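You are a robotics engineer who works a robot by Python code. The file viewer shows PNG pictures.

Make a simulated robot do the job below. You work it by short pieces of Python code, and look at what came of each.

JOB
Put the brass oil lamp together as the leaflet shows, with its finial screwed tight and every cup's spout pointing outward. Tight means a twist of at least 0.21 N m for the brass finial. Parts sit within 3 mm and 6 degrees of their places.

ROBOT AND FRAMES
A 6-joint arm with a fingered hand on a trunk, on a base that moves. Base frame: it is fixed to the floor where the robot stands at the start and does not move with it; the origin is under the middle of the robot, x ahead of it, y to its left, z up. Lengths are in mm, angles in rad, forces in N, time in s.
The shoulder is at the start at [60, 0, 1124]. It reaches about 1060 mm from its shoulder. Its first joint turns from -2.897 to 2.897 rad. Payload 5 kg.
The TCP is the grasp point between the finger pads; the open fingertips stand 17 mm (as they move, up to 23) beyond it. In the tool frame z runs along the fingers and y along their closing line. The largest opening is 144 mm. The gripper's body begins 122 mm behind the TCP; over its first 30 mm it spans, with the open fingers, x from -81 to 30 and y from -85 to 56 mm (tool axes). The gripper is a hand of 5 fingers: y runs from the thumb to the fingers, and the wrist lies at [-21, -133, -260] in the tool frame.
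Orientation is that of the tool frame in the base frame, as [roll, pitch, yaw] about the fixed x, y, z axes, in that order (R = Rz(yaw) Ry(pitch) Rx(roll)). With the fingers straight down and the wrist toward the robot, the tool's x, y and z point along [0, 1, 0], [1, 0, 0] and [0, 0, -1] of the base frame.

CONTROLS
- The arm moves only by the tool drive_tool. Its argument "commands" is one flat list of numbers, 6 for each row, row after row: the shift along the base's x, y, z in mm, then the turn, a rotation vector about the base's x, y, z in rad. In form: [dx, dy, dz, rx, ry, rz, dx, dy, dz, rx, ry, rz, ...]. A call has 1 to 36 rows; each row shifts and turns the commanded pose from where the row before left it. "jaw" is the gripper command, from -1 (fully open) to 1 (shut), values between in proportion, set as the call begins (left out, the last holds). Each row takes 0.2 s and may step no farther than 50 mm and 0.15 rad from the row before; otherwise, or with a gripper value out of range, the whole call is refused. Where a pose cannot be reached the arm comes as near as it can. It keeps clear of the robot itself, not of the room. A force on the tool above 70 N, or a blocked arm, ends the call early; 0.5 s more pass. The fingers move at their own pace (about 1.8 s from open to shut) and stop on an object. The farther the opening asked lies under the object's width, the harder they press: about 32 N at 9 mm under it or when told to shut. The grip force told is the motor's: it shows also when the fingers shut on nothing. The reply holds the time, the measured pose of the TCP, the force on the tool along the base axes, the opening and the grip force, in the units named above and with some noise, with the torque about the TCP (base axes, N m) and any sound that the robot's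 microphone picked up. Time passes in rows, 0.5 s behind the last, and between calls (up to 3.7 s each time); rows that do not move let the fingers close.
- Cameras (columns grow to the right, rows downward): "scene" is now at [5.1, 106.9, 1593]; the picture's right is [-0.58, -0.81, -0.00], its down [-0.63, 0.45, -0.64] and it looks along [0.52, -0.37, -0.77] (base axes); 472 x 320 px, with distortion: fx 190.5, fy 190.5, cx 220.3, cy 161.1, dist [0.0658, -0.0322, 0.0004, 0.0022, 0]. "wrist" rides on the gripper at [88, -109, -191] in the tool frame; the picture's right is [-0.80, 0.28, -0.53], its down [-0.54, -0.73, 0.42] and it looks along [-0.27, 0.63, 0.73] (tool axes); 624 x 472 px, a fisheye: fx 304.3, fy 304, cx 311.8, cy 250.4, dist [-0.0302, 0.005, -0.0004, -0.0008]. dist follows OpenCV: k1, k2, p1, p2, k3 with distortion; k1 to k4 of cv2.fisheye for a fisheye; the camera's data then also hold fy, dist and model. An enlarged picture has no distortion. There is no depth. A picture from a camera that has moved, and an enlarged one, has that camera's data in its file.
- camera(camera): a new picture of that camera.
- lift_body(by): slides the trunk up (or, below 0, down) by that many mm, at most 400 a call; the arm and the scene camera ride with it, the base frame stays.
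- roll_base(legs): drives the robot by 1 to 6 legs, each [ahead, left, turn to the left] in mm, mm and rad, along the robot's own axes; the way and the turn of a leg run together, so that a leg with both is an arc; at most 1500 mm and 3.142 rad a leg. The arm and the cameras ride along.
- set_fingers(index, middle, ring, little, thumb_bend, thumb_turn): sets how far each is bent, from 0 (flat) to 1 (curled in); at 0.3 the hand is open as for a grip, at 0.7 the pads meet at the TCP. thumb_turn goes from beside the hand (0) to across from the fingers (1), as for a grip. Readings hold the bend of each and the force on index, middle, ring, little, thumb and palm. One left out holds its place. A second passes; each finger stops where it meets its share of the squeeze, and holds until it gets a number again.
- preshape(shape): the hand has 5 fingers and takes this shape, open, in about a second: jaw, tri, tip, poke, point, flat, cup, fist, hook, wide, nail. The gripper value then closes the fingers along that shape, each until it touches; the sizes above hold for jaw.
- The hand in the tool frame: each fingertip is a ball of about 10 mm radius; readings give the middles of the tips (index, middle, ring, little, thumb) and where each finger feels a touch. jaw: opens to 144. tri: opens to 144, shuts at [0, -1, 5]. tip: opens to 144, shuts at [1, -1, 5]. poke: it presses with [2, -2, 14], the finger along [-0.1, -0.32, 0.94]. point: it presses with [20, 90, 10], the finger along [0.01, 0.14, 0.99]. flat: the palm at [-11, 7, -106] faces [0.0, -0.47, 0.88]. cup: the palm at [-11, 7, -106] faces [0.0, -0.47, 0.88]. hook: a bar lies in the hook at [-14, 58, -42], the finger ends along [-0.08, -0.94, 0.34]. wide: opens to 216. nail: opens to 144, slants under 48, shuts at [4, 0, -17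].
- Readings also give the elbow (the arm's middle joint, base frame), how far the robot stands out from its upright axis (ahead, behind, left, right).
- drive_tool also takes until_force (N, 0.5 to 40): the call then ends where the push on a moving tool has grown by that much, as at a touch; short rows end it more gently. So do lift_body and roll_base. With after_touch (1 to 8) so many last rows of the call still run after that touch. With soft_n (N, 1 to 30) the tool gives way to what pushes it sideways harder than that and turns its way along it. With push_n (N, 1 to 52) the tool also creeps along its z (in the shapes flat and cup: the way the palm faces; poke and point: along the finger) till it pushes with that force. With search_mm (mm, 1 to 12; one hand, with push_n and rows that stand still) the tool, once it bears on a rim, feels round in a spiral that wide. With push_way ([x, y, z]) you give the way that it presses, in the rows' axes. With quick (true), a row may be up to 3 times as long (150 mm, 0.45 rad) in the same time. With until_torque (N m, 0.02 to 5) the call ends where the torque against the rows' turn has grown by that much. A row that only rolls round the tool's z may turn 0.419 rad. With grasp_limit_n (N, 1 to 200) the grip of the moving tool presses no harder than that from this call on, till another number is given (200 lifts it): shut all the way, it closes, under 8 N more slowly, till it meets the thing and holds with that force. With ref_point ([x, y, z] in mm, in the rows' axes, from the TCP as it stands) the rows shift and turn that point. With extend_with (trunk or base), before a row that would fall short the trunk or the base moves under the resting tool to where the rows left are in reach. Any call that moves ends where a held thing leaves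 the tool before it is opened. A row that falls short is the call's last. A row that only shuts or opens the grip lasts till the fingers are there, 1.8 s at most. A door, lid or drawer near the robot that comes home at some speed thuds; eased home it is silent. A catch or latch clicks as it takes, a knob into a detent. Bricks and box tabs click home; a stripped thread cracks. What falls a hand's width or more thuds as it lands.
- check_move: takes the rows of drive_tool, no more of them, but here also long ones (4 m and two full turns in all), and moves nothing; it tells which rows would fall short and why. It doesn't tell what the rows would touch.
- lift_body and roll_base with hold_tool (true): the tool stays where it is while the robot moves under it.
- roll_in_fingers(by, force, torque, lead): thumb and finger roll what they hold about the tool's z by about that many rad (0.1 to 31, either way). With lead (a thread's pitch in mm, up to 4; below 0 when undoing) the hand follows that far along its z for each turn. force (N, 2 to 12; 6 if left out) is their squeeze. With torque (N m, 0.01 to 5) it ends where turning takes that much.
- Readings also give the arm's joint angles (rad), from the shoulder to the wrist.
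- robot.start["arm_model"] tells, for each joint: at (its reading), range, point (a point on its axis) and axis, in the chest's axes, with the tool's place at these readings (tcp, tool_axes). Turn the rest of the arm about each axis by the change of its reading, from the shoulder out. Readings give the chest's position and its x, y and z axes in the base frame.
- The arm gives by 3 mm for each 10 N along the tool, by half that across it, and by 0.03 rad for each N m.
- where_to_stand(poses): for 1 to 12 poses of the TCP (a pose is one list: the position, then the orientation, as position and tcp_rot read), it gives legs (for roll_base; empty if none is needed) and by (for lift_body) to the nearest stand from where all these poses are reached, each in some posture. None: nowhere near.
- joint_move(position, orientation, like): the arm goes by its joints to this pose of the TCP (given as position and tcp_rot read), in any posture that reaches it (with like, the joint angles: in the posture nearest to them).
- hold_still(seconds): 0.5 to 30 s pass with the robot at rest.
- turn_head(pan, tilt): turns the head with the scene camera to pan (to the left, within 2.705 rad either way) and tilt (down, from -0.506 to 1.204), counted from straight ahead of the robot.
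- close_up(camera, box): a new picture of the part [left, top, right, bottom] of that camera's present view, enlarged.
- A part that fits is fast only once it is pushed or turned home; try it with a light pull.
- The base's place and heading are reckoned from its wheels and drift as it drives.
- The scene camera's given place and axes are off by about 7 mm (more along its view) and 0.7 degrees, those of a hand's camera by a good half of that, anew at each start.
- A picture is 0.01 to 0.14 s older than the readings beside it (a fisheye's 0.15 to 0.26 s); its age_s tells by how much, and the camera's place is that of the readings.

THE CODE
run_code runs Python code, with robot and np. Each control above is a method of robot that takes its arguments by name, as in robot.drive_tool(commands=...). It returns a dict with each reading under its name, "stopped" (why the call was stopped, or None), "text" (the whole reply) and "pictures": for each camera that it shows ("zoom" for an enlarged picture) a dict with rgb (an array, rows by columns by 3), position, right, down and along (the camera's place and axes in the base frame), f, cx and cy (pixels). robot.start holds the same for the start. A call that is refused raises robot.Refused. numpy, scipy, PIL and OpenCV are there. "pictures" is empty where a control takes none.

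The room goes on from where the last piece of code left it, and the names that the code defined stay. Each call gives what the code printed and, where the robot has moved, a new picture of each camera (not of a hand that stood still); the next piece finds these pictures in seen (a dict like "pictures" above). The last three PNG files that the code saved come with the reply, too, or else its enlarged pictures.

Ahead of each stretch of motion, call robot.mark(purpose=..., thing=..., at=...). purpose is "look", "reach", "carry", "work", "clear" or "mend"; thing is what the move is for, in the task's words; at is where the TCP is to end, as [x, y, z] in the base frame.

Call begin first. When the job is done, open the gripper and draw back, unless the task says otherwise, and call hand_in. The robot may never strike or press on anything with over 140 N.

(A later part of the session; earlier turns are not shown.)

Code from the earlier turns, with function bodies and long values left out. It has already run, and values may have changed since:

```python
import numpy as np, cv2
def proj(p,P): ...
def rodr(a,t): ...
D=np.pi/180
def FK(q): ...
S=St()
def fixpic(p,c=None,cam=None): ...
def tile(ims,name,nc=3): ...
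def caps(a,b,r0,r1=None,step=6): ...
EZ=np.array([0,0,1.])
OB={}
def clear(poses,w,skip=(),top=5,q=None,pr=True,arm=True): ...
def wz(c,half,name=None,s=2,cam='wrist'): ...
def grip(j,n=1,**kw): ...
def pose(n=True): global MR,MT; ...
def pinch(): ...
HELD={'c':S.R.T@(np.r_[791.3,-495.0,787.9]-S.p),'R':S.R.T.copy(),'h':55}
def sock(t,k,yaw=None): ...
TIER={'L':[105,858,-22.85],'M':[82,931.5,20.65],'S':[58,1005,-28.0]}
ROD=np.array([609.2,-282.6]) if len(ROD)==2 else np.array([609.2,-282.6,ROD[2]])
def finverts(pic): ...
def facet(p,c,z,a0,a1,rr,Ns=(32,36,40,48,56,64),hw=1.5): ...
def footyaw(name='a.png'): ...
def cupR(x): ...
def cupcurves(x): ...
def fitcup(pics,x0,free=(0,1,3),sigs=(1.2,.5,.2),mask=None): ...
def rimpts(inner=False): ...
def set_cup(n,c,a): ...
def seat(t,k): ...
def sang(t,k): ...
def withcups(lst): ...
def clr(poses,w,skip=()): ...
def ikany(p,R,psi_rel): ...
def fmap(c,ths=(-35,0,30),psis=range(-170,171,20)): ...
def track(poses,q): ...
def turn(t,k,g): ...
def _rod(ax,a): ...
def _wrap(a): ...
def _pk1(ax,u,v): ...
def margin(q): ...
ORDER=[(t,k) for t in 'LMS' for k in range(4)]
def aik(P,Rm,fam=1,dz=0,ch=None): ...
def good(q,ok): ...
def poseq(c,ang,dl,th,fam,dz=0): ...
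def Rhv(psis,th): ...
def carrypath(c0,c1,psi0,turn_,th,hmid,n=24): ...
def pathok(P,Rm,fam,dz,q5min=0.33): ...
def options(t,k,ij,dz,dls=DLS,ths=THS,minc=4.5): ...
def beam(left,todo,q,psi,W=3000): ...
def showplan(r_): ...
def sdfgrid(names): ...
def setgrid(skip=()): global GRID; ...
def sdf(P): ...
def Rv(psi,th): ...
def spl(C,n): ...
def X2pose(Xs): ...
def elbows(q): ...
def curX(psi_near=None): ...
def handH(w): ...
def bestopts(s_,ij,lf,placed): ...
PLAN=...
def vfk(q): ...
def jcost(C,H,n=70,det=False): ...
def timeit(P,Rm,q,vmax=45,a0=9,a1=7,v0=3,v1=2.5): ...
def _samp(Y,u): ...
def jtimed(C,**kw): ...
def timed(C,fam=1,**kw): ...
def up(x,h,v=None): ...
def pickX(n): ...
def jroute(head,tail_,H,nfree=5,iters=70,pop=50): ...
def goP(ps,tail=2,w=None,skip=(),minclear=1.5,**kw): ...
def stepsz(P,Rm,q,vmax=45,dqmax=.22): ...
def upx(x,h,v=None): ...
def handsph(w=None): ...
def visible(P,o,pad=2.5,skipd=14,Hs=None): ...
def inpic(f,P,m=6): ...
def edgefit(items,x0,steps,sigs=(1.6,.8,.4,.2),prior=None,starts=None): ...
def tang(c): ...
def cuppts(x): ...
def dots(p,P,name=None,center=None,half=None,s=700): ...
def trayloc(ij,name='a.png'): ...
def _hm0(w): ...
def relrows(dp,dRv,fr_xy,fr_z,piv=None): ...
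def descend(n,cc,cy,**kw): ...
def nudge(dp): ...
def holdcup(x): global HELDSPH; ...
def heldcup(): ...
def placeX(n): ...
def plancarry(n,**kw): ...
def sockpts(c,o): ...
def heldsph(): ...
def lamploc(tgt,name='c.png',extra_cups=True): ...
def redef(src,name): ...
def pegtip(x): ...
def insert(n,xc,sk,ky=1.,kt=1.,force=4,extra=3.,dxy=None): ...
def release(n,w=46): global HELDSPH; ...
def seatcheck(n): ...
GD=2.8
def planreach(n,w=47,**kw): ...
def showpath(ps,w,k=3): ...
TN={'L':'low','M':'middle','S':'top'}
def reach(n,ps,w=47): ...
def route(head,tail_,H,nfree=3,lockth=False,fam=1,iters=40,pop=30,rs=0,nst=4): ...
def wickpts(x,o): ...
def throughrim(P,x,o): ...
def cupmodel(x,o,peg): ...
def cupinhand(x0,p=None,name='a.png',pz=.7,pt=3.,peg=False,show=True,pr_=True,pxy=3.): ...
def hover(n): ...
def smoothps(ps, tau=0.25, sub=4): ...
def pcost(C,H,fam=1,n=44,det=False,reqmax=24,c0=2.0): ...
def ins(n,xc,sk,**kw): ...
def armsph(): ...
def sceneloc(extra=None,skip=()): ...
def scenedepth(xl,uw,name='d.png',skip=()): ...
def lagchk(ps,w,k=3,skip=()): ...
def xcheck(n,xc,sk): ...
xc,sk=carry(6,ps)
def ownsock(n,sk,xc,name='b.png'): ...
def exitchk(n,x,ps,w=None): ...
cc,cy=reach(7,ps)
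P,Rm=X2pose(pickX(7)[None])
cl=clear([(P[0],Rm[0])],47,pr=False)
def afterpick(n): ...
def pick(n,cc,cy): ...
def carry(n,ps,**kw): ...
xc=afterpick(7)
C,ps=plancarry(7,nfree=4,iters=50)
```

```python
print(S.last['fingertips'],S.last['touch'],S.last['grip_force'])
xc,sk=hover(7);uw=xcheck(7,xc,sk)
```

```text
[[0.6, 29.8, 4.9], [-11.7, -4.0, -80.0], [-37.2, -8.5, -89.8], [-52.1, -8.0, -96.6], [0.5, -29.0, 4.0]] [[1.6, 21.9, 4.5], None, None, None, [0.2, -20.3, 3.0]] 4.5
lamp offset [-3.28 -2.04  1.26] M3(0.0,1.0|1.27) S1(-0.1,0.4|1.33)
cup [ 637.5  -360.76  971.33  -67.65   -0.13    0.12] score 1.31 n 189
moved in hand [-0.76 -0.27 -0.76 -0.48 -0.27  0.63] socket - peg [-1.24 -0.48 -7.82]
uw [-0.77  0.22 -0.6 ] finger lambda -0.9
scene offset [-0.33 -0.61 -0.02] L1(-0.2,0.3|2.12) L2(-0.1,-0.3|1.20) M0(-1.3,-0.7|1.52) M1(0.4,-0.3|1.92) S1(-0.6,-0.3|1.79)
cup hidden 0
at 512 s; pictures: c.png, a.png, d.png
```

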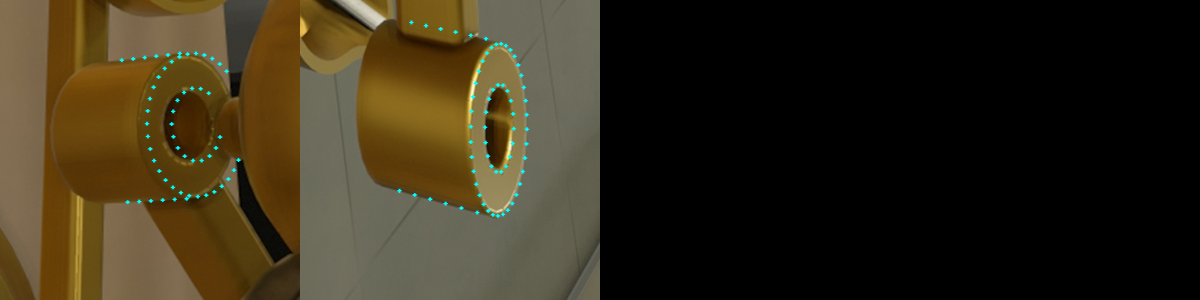

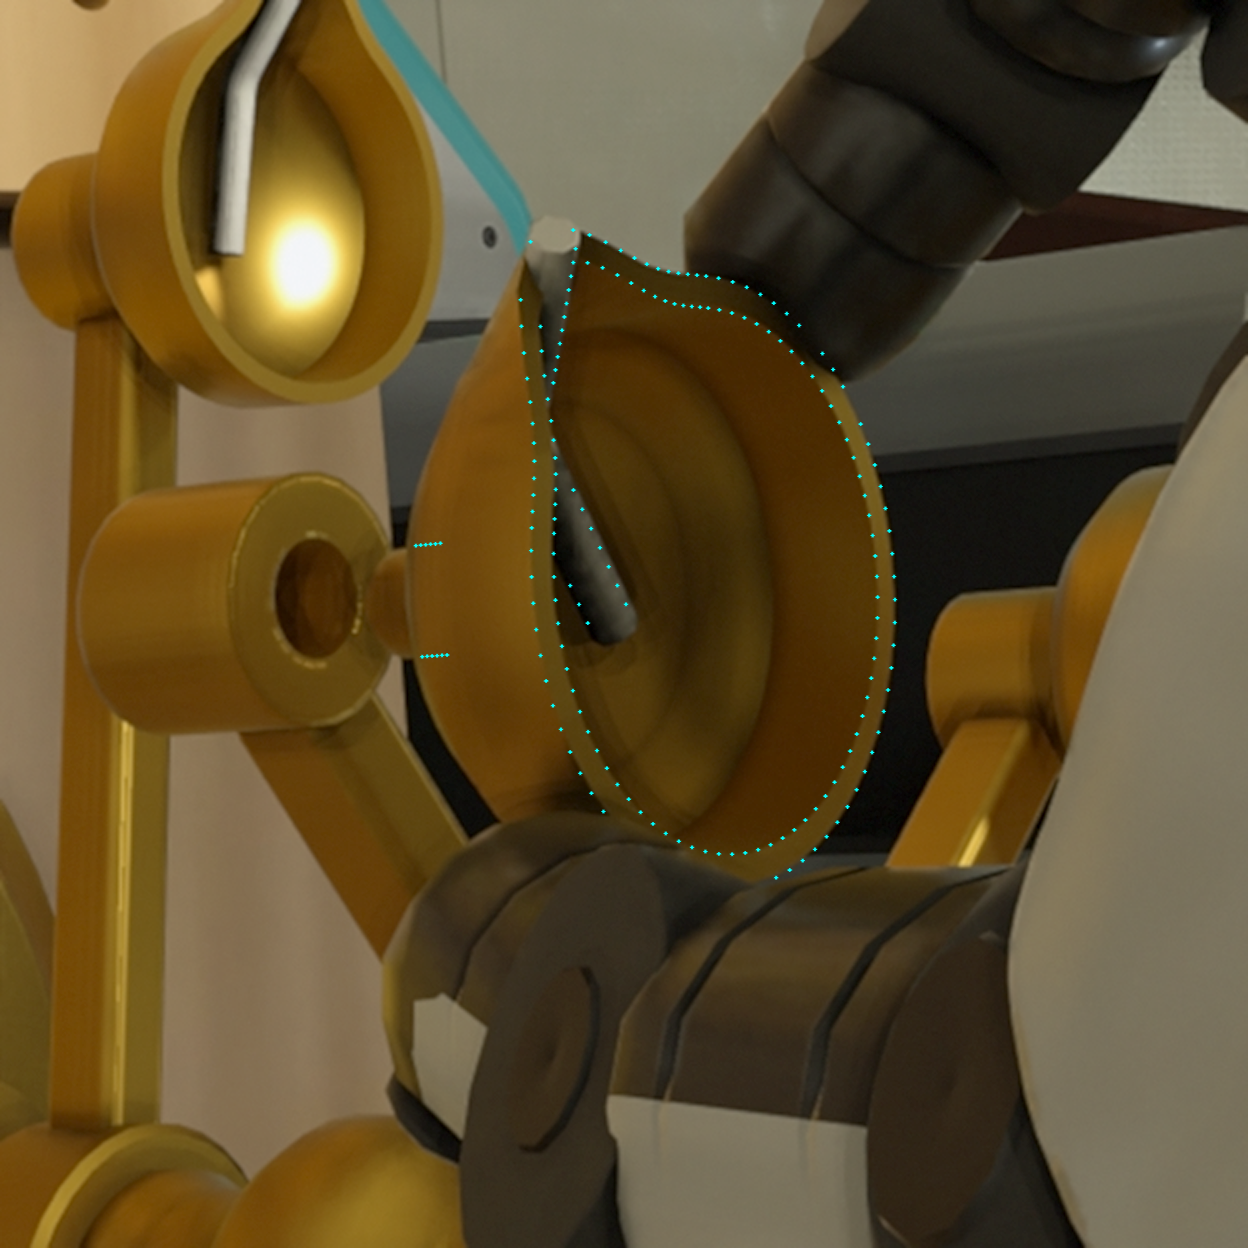

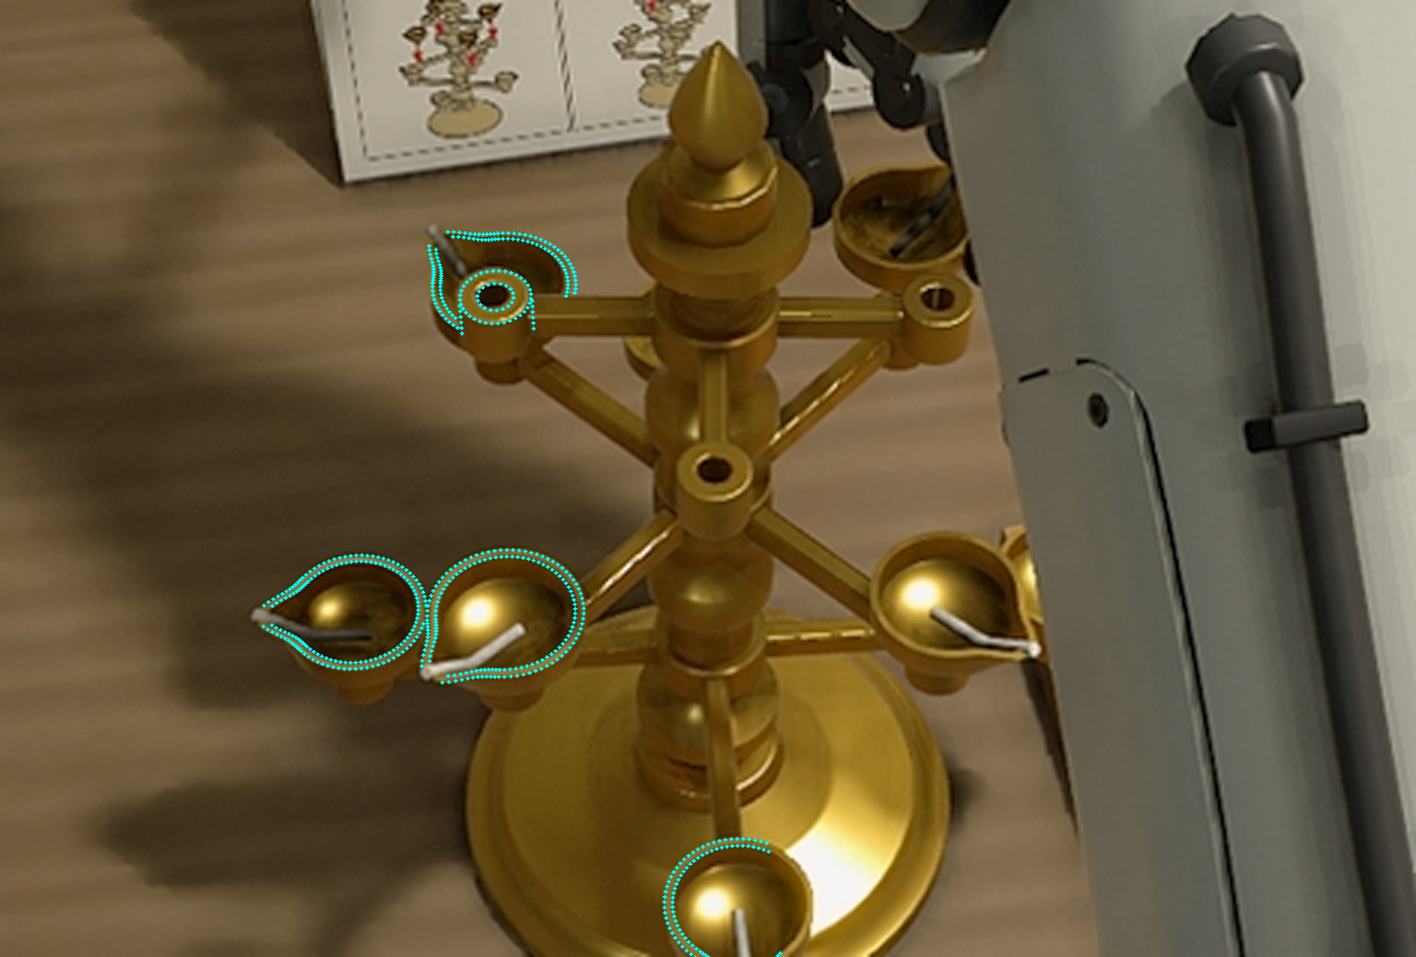

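```python
def armsph():
    pts=FK(np.array(S.q))[2];return np.vstack([caps(pts[1],pts[2],58,58,30),caps(pts[2],pts[4],55,45,30)])
def lampitems(cam,Hs,pad=3):
    f0=fixpic(robot.camera(camera=cam)['pictures'][cam]);o=f0['position'];out=[]
    ps_=wz([*ROD[:2],935],140,cam='scene') if cam=='scene' else None
    for s_ in ORDER:
        full='p_%s%d'%s_ in OB;c=seat(*s_) if full else sock(*s_);d=(c-o)/np.linalg.norm(c-o)
        if d@f0['along']<.5 or not inpic(f0,c[None],4)[0]: continue
        if full and (o[2]-c[2])/np.linalg.norm(c-o)<.15: continue
        P,T_=cuppts(np.r_[c,sang(*s_),0,0]) if full else sockpts(c,o)
        m=visible(P,o,pad=pad,Hs=Hs,skipd=30 if full else 24)
        if m.sum()<(50 if full else 26): continue
        p=ps_ if cam=='scene' else wz(c-[0,0,5],36 if full else 24);m&=inpic(fixpic(p),P,15)
        if m.sum()<(50 if full else 26): continue
        if full: m&=np.arange(len(m))%2==0
        out.append((s_,p,P[m],T_[m],c))
    return out
def rotz(P,a): return np.r_[ROD[:2],0]+(P-np.r_[ROD[:2],0])@rodr(EZ,a*D).T
def lampfit(name='c.png',scene=True,e0=(-2,-1,0),update=True):
    Hs=np.vstack([handsph(),heldsph()]);W=lampitems('wrist',Hs);Sc=lampitems('scene',np.vstack([Hs,armsph()]),4) if scene else []
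    ix={'L':0,'M':1,'S':2};items=[]
    u=np.r_[ROD[:2],935]-fixpic(robot.camera(camera='scene')['pictures']['scene'])['position'];u/=np.linalg.norm(u);e1=np.cross(u,EZ);e1/=np.linalg.norm(e1);e2=np.cross(u,e1)
    fw=lambda s_,P,T_:(lambda x:(rotz(P,x[3+ix[s_[0]]])+x[:3],T_));fs=lambda s_,P,T_:(lambda x:(rotz(P,x[3+ix[s_[0]]])+x[6]*e1+x[7]*e2,T_))
    g=np.arange(-4.5,4.6,1.5);iw=[(p,fw(s_,P,T_)) for s_,p,P,T_,c in W]
    e,_=edgefit([(p,(lambda f:lambda x:f(np.r_[x,0,0,0,0,0]))(f)) for p,f in iw],e0,[1,1,1],sigs=(.9,.45,.25),starts=[np.add(e0,(a,b,z)) for a in g for b in g for z in(-1.5,0,1.5)])
    items=iw
    if Sc:
        fsc=[fs(s_,P,T_) for s_,p,P,T_,c in Sc];items=iw+[(Sc[0][1],lambda x:tuple(np.vstack(a) for a in zip(*[f(x) for f in fsc])))]
    x,s=edgefit(items,np.r_[e,0,0,0,.6,0],[.5,.5,.5,.3,.3,.3,.4,.4],sigs=(.45,.3,.25),prior=lambda x:.5*(x[3:6]**2).sum()+.02*(x[6:]**2).sum())
    if name: tile([dots(p,f(x)[0],center=c-[0,0,5],half=32 if 'p_%s%d'%s_ in OB else 20,s=300) for (s_,p,P,T_,c),(_,f) in zip(W,iw)],name,4)
    print('wrist',['%s%d'%w_[0] for w_ in W],'scene',['%s%d'%w_[0] for w_ in Sc],'e',x[:3],'headings',x[3:6],'scene off',x[6:])
    if update:
        for t in 'LMS': TIER[t][2]+=x[3+ix[t]]
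    return x[:3]
print(TIER);e=lampfit();print(TIER)
sk=sock('M',3)+e;sk2=ownsock(7,sk,xc);print('socket - peg',sk2-pegtip(xc))
lam=scenedepth(xc-np.r_[sk2-sock('M',3),0,0,0],uw)
```

```text
{'L': [105, 858, -22.51], 'M': [82, 931.5, 21.15], 'S': [58, 1005, -26.96]}
wrist ['L0', 'L3', 'M0', 'M1', 'M3', 'S1'] scene ['L1', 'L2', 'M0', 'M1', 'S1', 'S2'] e [-2.18 -2.97  1.44] headings [0.41 0.69 0.31] scene off [ 0.24 -0.34]
{'L': [105, 858, np.float64(-22.095821907636303)], 'M': [82, 931.5, np.float64(21.840218406540018)], 'S': [58, 1005, np.float64(-26.653039990196962)]}
own [-0.03 -0.07  0.01] n 78 score 1.26
socket - peg [ 0.07 -0.93 -6.89]
scene offset [ 0.23 -0.38  0.3 ] L1(0.2,0.1|2.13) L2(-0.5,0.4|1.42) M0(-0.1,-0.8|1.51) M1(0.2,-0.3|1.90) S1(-0.1,-0.0|1.79) S2(-0.0,0.1|1.74)
cup hidden 0
at 512 s; pictures: c.png, b.png, d.png
```

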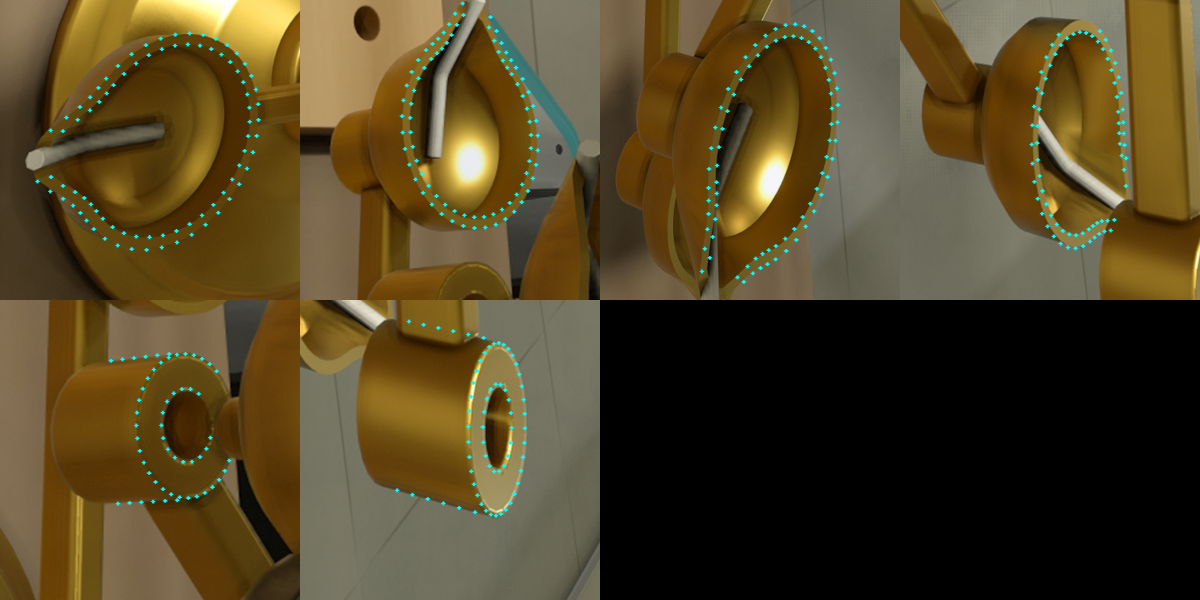

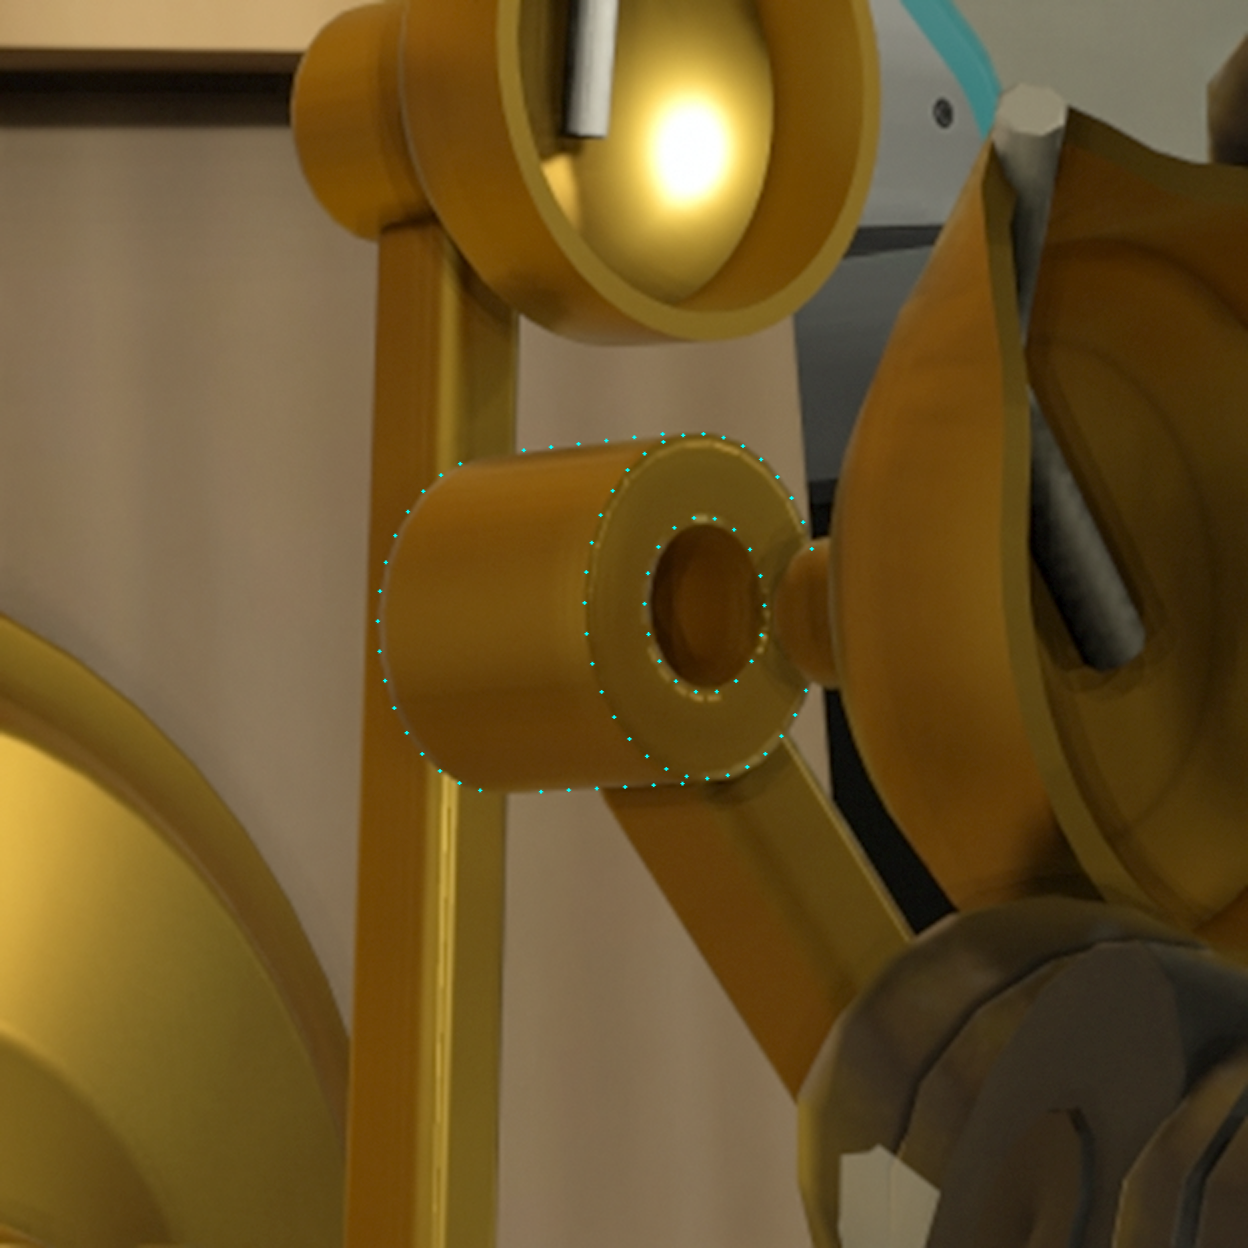

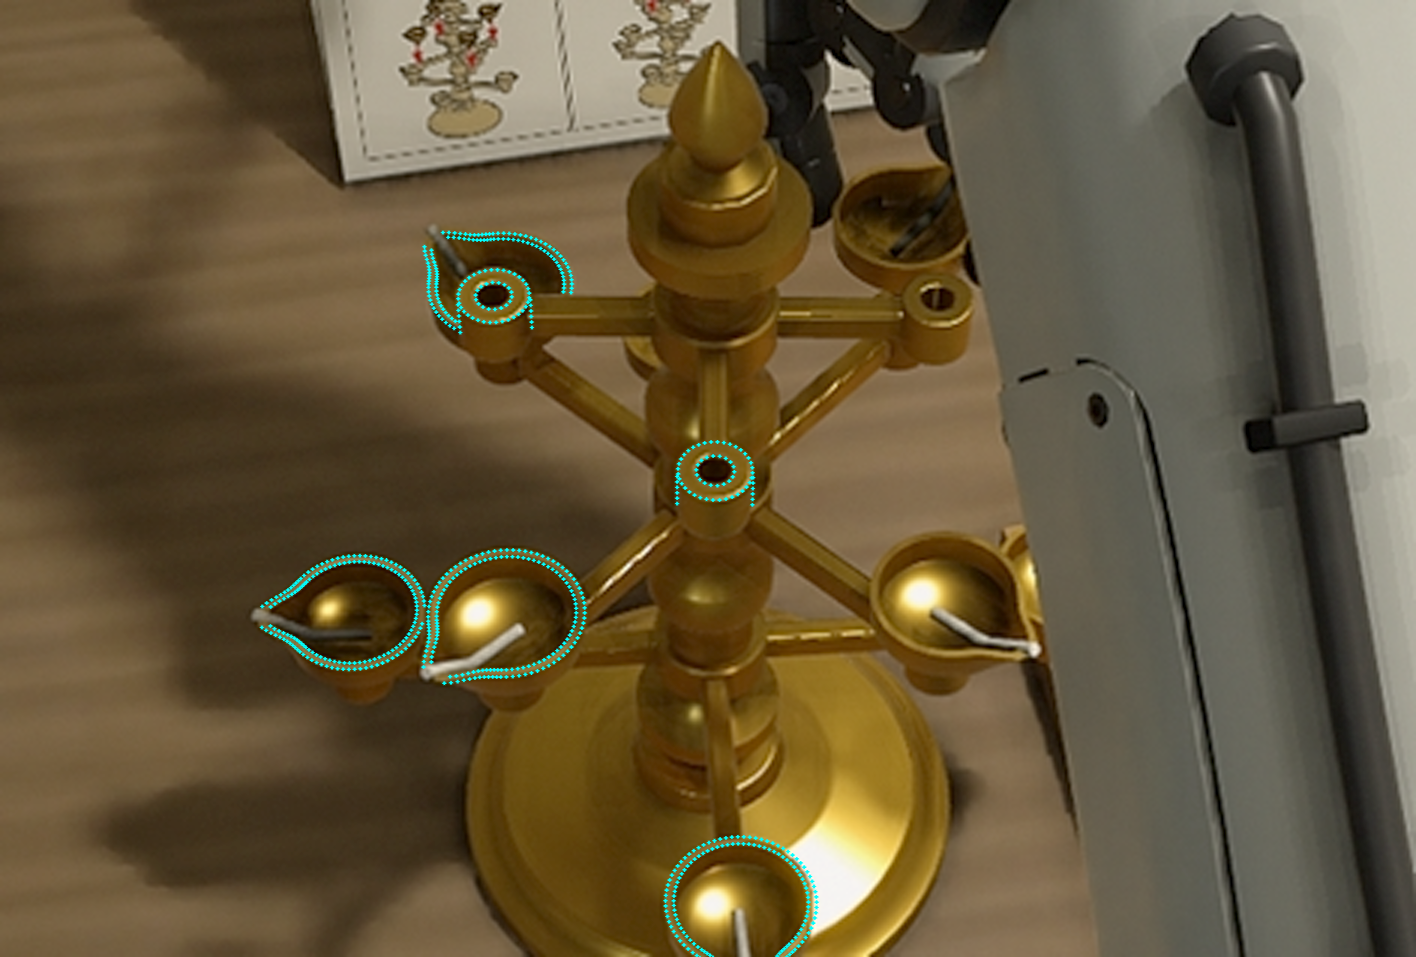

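```python
def scenedepth(xl,uw,name='d.png',skip=(),arm=True,xmax=None):
    e,p,Pl,own=sceneloc(skip=skip);f=fixpic(p);o=f['position'];x0=xl+np.r_[e,0,0,0];P,T_=cuppts(x0);m=visible(P,o,pad=2,Hs=np.vstack([handsph(),armsph()]) if arm else handsph(),skipd=16)
    if xmax: m&=proj(f,P)[:,0]<xmax
    if m.sum()<20: print('cup hidden',m.sum());dots(p,Pl,name);return None
    ls=np.arange(-6,6.1,.25);y,s=edgefit([(p,lambda y:(P[m]+y[0]*uw,T_[m]))],[0],[.5],sigs=(.7,.45),starts=[(l,) for l in ls])
    dots(p,np.vstack([Pl,P[m]+y[0]*uw]),name,center=x0[:3],half=60,s=900) ;print('lambda %.2f'%y[0],'->',y[0]*uw,'n',m.sum(),'score %.2f'%(s/m.sum()));return y[0]*uw
lam=scenedepth(xc-np.r_[sk2-sock('M',3),0,0,0],uw,arm=False,xmax=945)
```

```text
scene offset [ 0.22 -0.4   0.3 ] L1(0.2,0.1|2.13) L2(-0.5,0.4|1.42) M0(-0.1,-0.8|1.51) M1(0.1,-0.3|1.90) S1(-0.1,-0.0|1.79) S2(-0.0,0.1|1.74)
lambda -1.50 -> [ 1.15 -0.34  0.9 ] n 104 score 1.56
at 512 s; pictures: d.png
```

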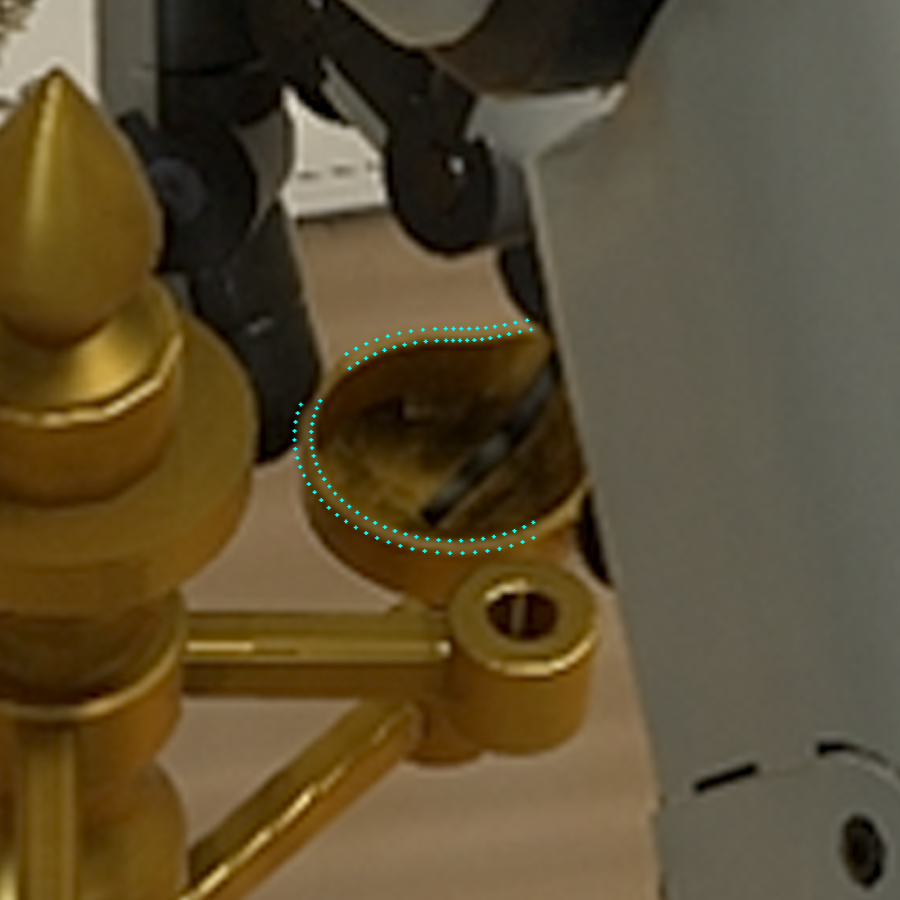

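```python
xc[:3]+=-1.2*uw
r=ins(7,xc,sk2,force=2.5,extra=1.5)
```

```text
dp [-0.86 -0.66 -7.61] dR [ 0.08 -0.07 -0.41]
t 515.0 rows 11 smin 0.22 err [-0.36 -0.03 -0.88] [-0.06  0.24  0.36] F [-1.0, -0.3, 1.4] w 39.0 ff 3.5 3.3 q [-0.02  0.8   0.    1.23 -1.13  2.28  1.32] stop: None []
tip went [ -1.46  -0.89 -23.02] to seat -21.60894031430962 F [-1.0, -0.3, 1.4] [0.01, 0.02, 0.0]
cup [ 634.78 -360.89  948.27  -66.34    0.56    0.34] score 1.38 n 181
off seat [-2.72  0.87 -2.17] yaw err 1.8
at 515 s; pictures: scene, wrist, a.png
```

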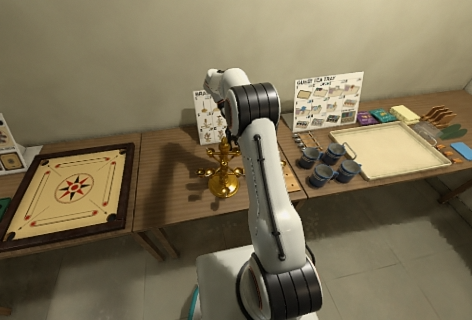

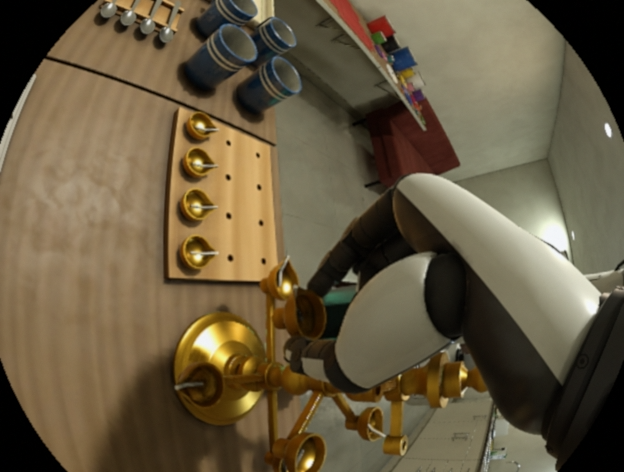

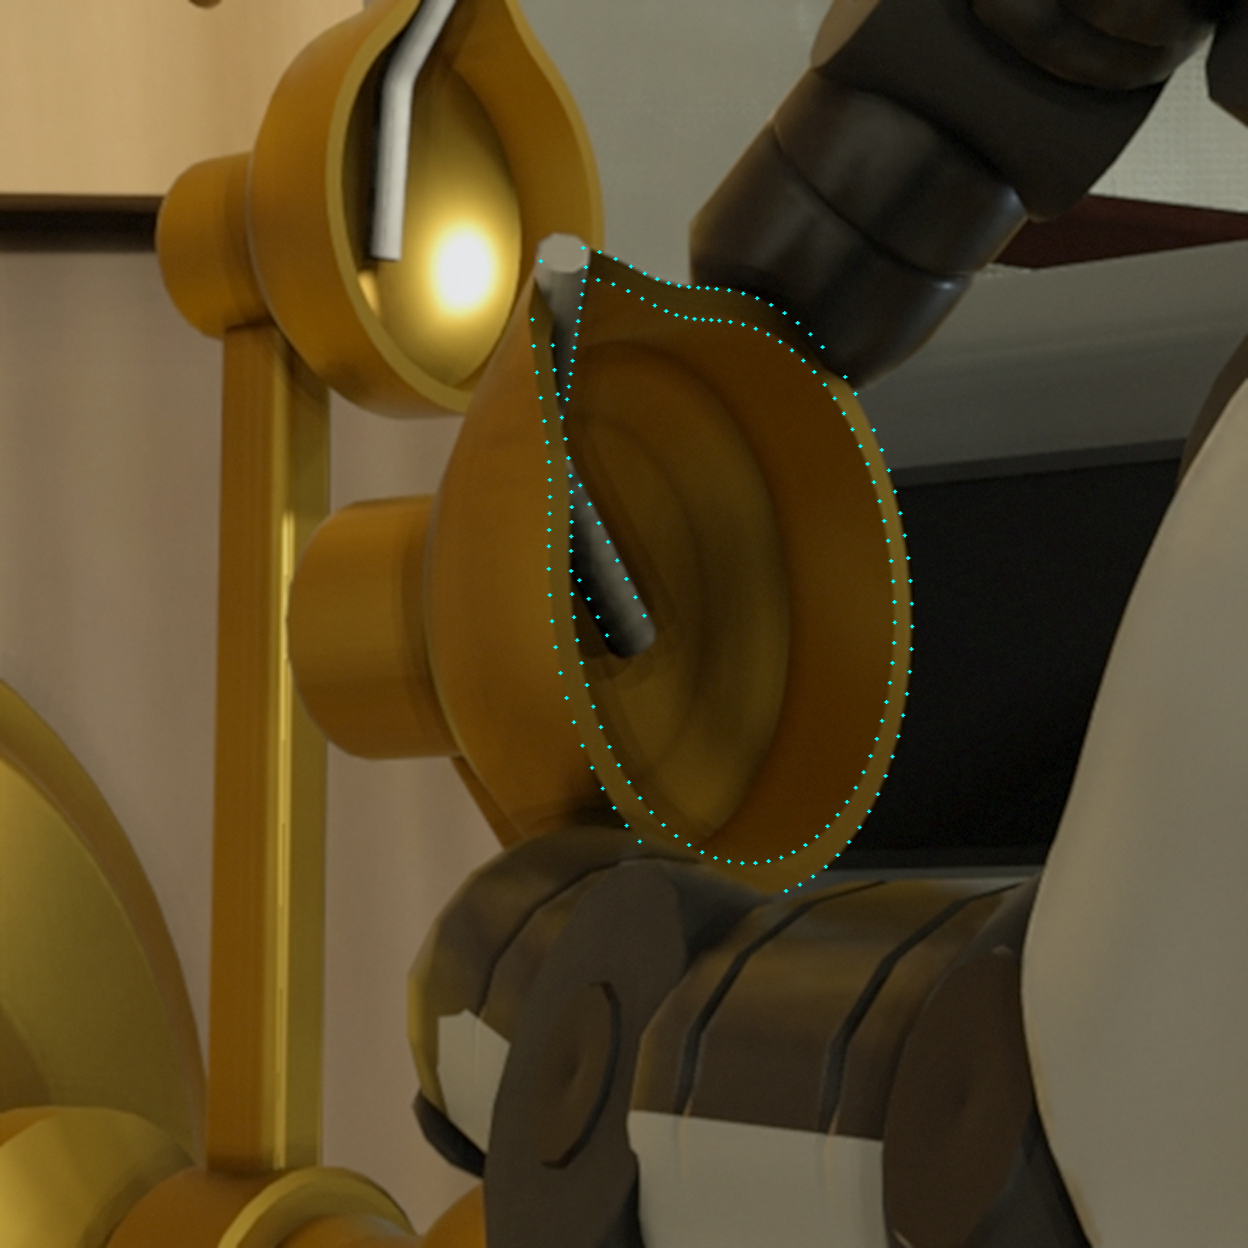

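```python
def seatcheck(n):
    (t,k),ij,dl,th,tn=PLAN[n];nm='p_%s%d'%(t,k);e=lampfit(None,update=False)
    x=cupinhand(np.r_[seat(t,k)+e,sang(t,k),0,0],pz=2.5,pt=1.5);print('off seat',x[:3]-e-seat(t,k),'yaw err %.1f'%((x[3]-sang(t,k)+180)%360-180));return x
release(7); x=seatcheck(7)
C,ps=planreach(8,nfree=4,iters=50); showpath(ps,45,1);lagchk(ps,45);exitchk(7,x,ps)
P,Rm=X2pose(pickX(8)[None]);print(clear([(P[0],Rm[0])],47,pr=False)[:6])
```

```text
w 47.2 [0.0, 0.0, 0.0, 0.1, 0.0, 0.0] [-0.5, -0.7, 0.8] []
wrist ['L0', 'L3', 'M0', 'M1', 'M3', 'S1'] scene ['L1', 'L2', 'M0', 'M1', 'S1', 'S2'] e [-1.92 -2.46  0.69] headings [ 0.03 -0.46 -0.07] scene off [ 0.33 -0.31]
cup [ 635.15 -360.95  948.42  -65.74   -0.31    0.46] score 1.42 n 191
off seat [-2.64  0.23 -1.28] yaw err 2.4
[np.float64(11.8), np.float64(11.8), np.float64(11.9), np.float64(12.2)] 11.0 {'L': 9.4, 'pen': 0.0, 'sm': 1.6, 'viol': 0.1, 'marg': 0.55, 'q5': (1.37, 2.32), 'zmax': 971, 'arm': 23}
13
clear [(7.6, 'p_M3', 'ttip', 0), (14.8, 'cup22', 'ttip', 10), (16.3, 'cup21', 'ttip', 10), (18.5, 'cup23', 'itip', 10)]
[ 638. -360.  947.] -142 (-0.2, 'p_M3', 'ttip', 0)
[ 638. -360.  954.] -142 (0.9, 'p_M3', 'ttip', 0)
[ 639. -366.  964.] -142 (7.2, 'p_M3', 'ttip', 0)
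[ 643. -386.  970.] -142 (12.7, 'p_M3', 'ttip', 0)
[ 647. -413.  970.] -143 (18.2, 'p_M3', 'ttip', 0)
[ 645. -437.  957.] -143 (26.4, 'p_M3', 'ttip', 0)
[ 636. -466.  934.] -143 (47.2, 'p_M3', 'thumb', 0)
[ 621. -495.  906.] -143 (68.8, 'p_M3', 'thumb', 0)
[ 607. -520.  878.] -142 (71.4, 'cup22', 'itip', 0)
[ 596. -540.  855.] -142 (48.6, 'cup21', 'ttip', 0)
[ 590. -552.  836.] -142 (31.9, 'cup21', 'ttip', 0)
[ 588. -555.  822.] -142 (20.3, 'cup22', 'ttip', 0)
[ 588. -555.  815.] -142 (14.3, 'cup22', 'ttip', 0)
lag [(10.6, 'p_M3', 'ttip', 0), (15.6, 'cup22', 'ttip', 11), (17.0, 'cup21', 'ttip', 11), (19.9, 'cup23', 'itip', 11)]
cmd [0.9, 2.5, 11.1, 16.3, 21.4, 27.2, 47.1]
lag [1.0, 4.5, 9.2, 13.9, 16.1, 23.4, 43.5]
[(1.3, 'tray', 'ttip', 0), (2.8, 'cup22', 'ttip', 0), (6.6, 'cup21', 'ttip', 0), (7.4, 'cup23', 'itip', 0), (17.4, 'table', 'ttip', 0), (52.3, 'p_M3', 'wrist', 0)]
at 516 s; pictures: scene, wrist, a.png
```

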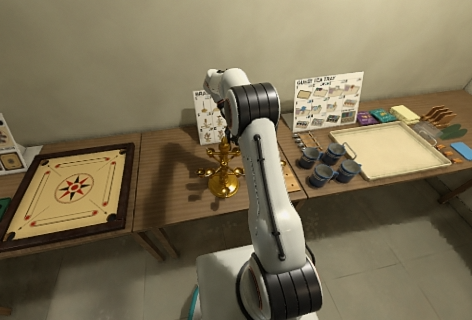

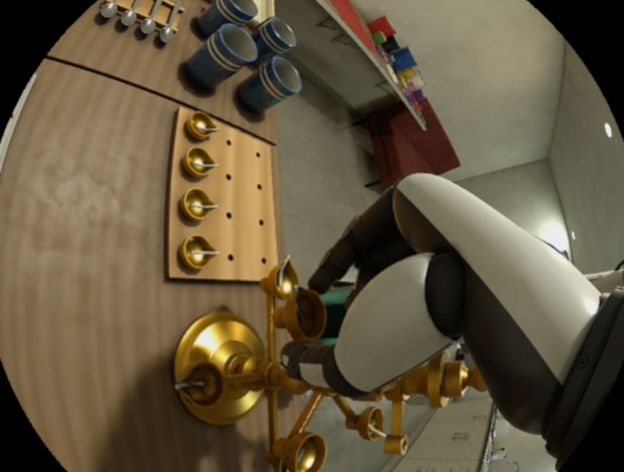

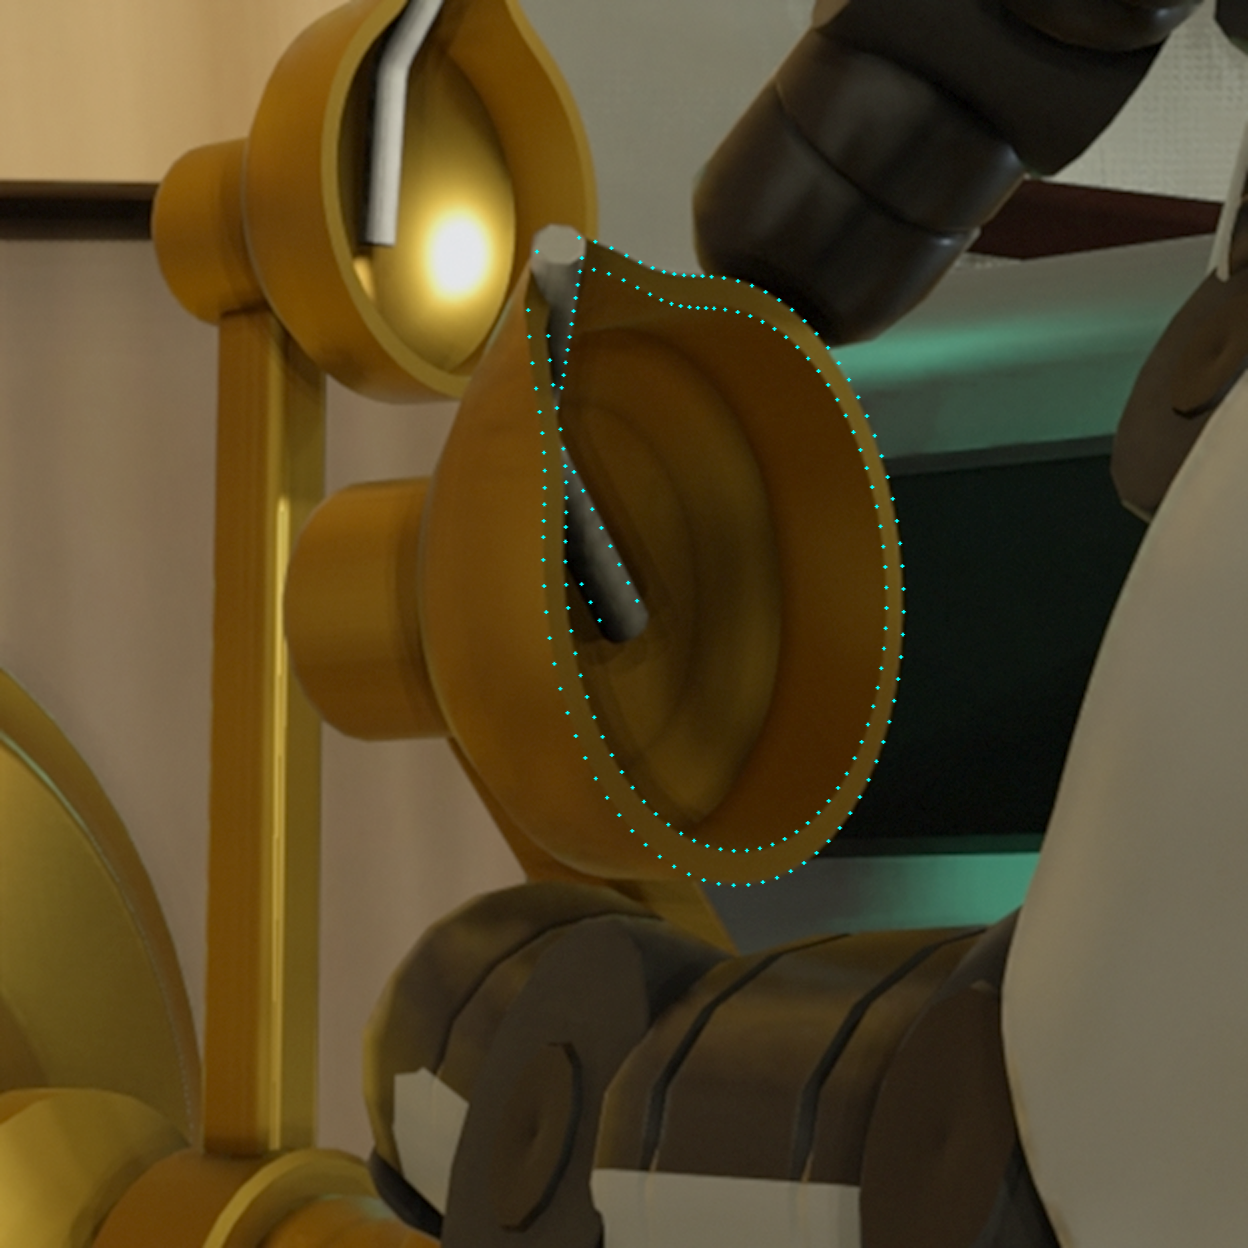

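```python
cc,cy=reach(8,ps);print(cc,cy)
```

```text
t 519.6 rows 15 smin 0.22 err [ 0.66 -1.79  0.97] [ 0.41 -0.25  0.37] F [0.23, -0.09, -0.08] w 47.3 ff 0.0 0.0 q [ 0.2   0.78  0.    1.58 -1.05  1.37  2.03] stop: None []
offset [-2.17 -2.66  0.02] n 272 score 1.48 own [ -0.07   0.05 165.55]
[ 585.74 -557.68  794.02] 165.55065250544
at 520 s; pictures: scene, wrist, a.png
```

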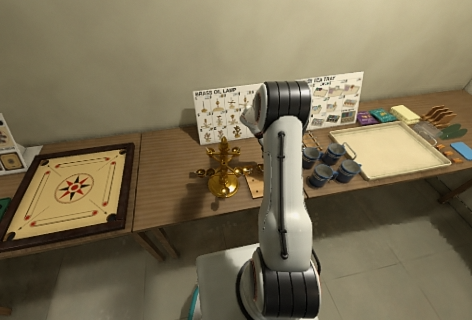

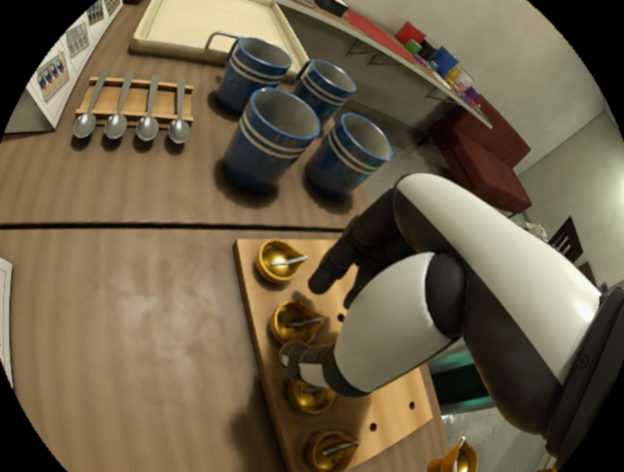

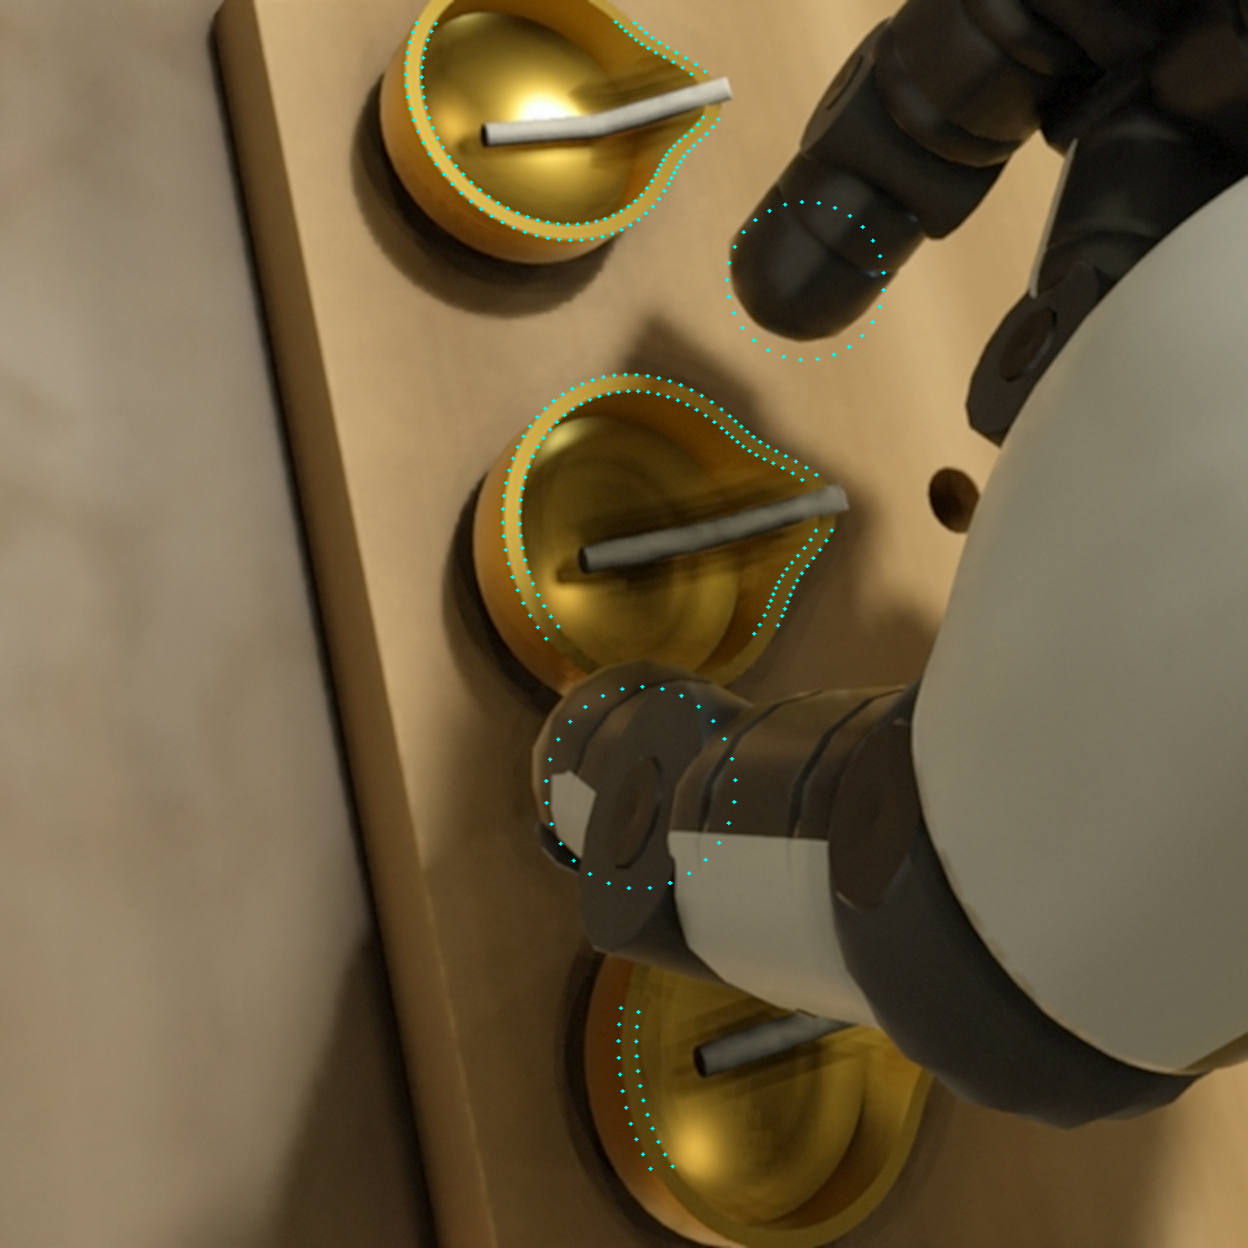

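```python
xc=pick(8,cc+[0,0,.4],cy)
C,ps=plancarry(8,nfree=4,iters=50); showpath(ps,38,1);lagchk(ps,38,skip=('tray',))
P,Rm=X2pose(placeX(8)[None]);print(clear([(P[0],Rm[0])],47,pr=False)[:6])
```

```text
dp [ -2.93  -0.85 -24.55] dR [-0.41  0.25 -0.12]
t 521.4 rows 8 smin 0.34 err [-0.95  1.23 -0.21] [ 0.14  0.   -0.34] F [-0.47, -0.02, -0.42] w 47.3 ff 0.1 0.0 q [ 0.2   0.83  0.    1.58 -1.05  1.33  2.08] stop: None []
offset [-2.48 -1.07 -0.83] n 292 score 1.46 own [ -0.07  -0.03 165.16]
left over [ 1.29 -1.22 -0.09] [0.1, 0.0, 0.0, 0.0, 0.0, 0.0]
{'position': [583.8, -554.9, 796.1], 'tcp_rot': [3.122, -0.036, -0.907], 'wrist_force': [-0.1, 1.6, 0.6], 'ft_torque': [0.05, 0.02, -0.02], 'width': 38.3, 'grip_force': 8.3, 'stopped': None}
  tips [-0.1, 27.8, 5.7] [-0.2, -27.8, 3.4] ff [6.1, 0.0, 0.0, 0.0, 6.7, 0.0]
[[-0.2, 20.4, 4.5], None, None, None, [0.4, -18.2, 3.7]] [0.07, 0.46, 0.4]
offset [-3.9  -1.76 -0.92] n 279 score 1.22 own [  0.36   0.78 168.14]
cup [ 583.6  -557.77  793.9   165.66    1.03    1.02] score 1.39 n 175
in hand [2.21 2.48 2.08] y diff 2.48 cup-pinch [-0.36 -2.33  0.11]
[np.float64(15.8), np.float64(15.9), np.float64(16.0), np.float64(16.0)] 15.3 {'L': 13.7, 'pen': 0.1, 'sm': 1.7, 'viol': 0.4, 'marg': 0.62, 'q5': (1.33, 2.16), 'zmax': 1065, 'arm': 23}
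17
clear [(9.8, 's_S', 'held', 13), (12.9, 's_cap', 'held', 13), (20.1, 's_fin', 'thumb', 10), (25.0, 'cup21', 'ttip', 0)]
[ 585. -556.  791.] -142 (-9.7, 'tray', 'held', 0)
[ 585. -556.  796.] -142 (-9.0, 'tray', 'held', 0)
[ 584. -555.  810.] -142 (4.6, 'tray', 'held', 0)
[ 582. -549.  830.] -142 (24.8, 'tray', 'held', 0)
[ 575. -534.  854.] -142 (40.7, 'cup21', 'held', 0)
[ 566. -511.  881.] -142 (59.0, 'cup21', 'held', 0)
[ 554. -482.  912.] -142 (57.5, 'p_L3', 'ttip', 0)
[ 543. -453.  943.] -143 (56.4, 'p_L3', 'ttip', 0)
[ 533. -422.  973.] -143 (37.7, 's_S', 'thumb', 0)
[ 524. -390. 1002.] -143 (23.6, 's_S', 'thumb', 0)
[ 520. -354. 1028.] -144 (25.8, 's_S', 'ttip', 0)
[ 520. -322. 1049.] -145 (27.9, 's_fin', 'thumb', 0)
[ 528. -295. 1062.] -147 (22.4, 's_fin', 'thumb', 0)
[ 542. -273. 1065.] -150 (20.1, 's_fin', 'thumb', 0)
[ 554. -260. 1060.] -153 (20.7, 's_cap', 'ttip', 0)
[ 557. -257. 1050.] -154 (14.7, 's_cap', 'held', 0)
[ 557. -257. 1044.] -154 (9.8, 's_S', 'held', 0)
lag [(10.4, 's_S', 'held', 15), (13.1, 's_cap', 'held', 15), (13.3, 's_fin', 'thumb', 10), (25.0, 'cup21', 'ttip', 0)]
[(-11.0, 's_S', 'held', 0), (12.1, 's_cap', 'ttip', 0), (20.3, 's_fin', 'thumb', 0), (27.8, 'rod', 'thumb', 0), (34.4, 's_v2', 'held', 0), (54.6, 'p_M1', 'held', 0)]
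at 523 s; pictures: scene, wrist, a.png
```

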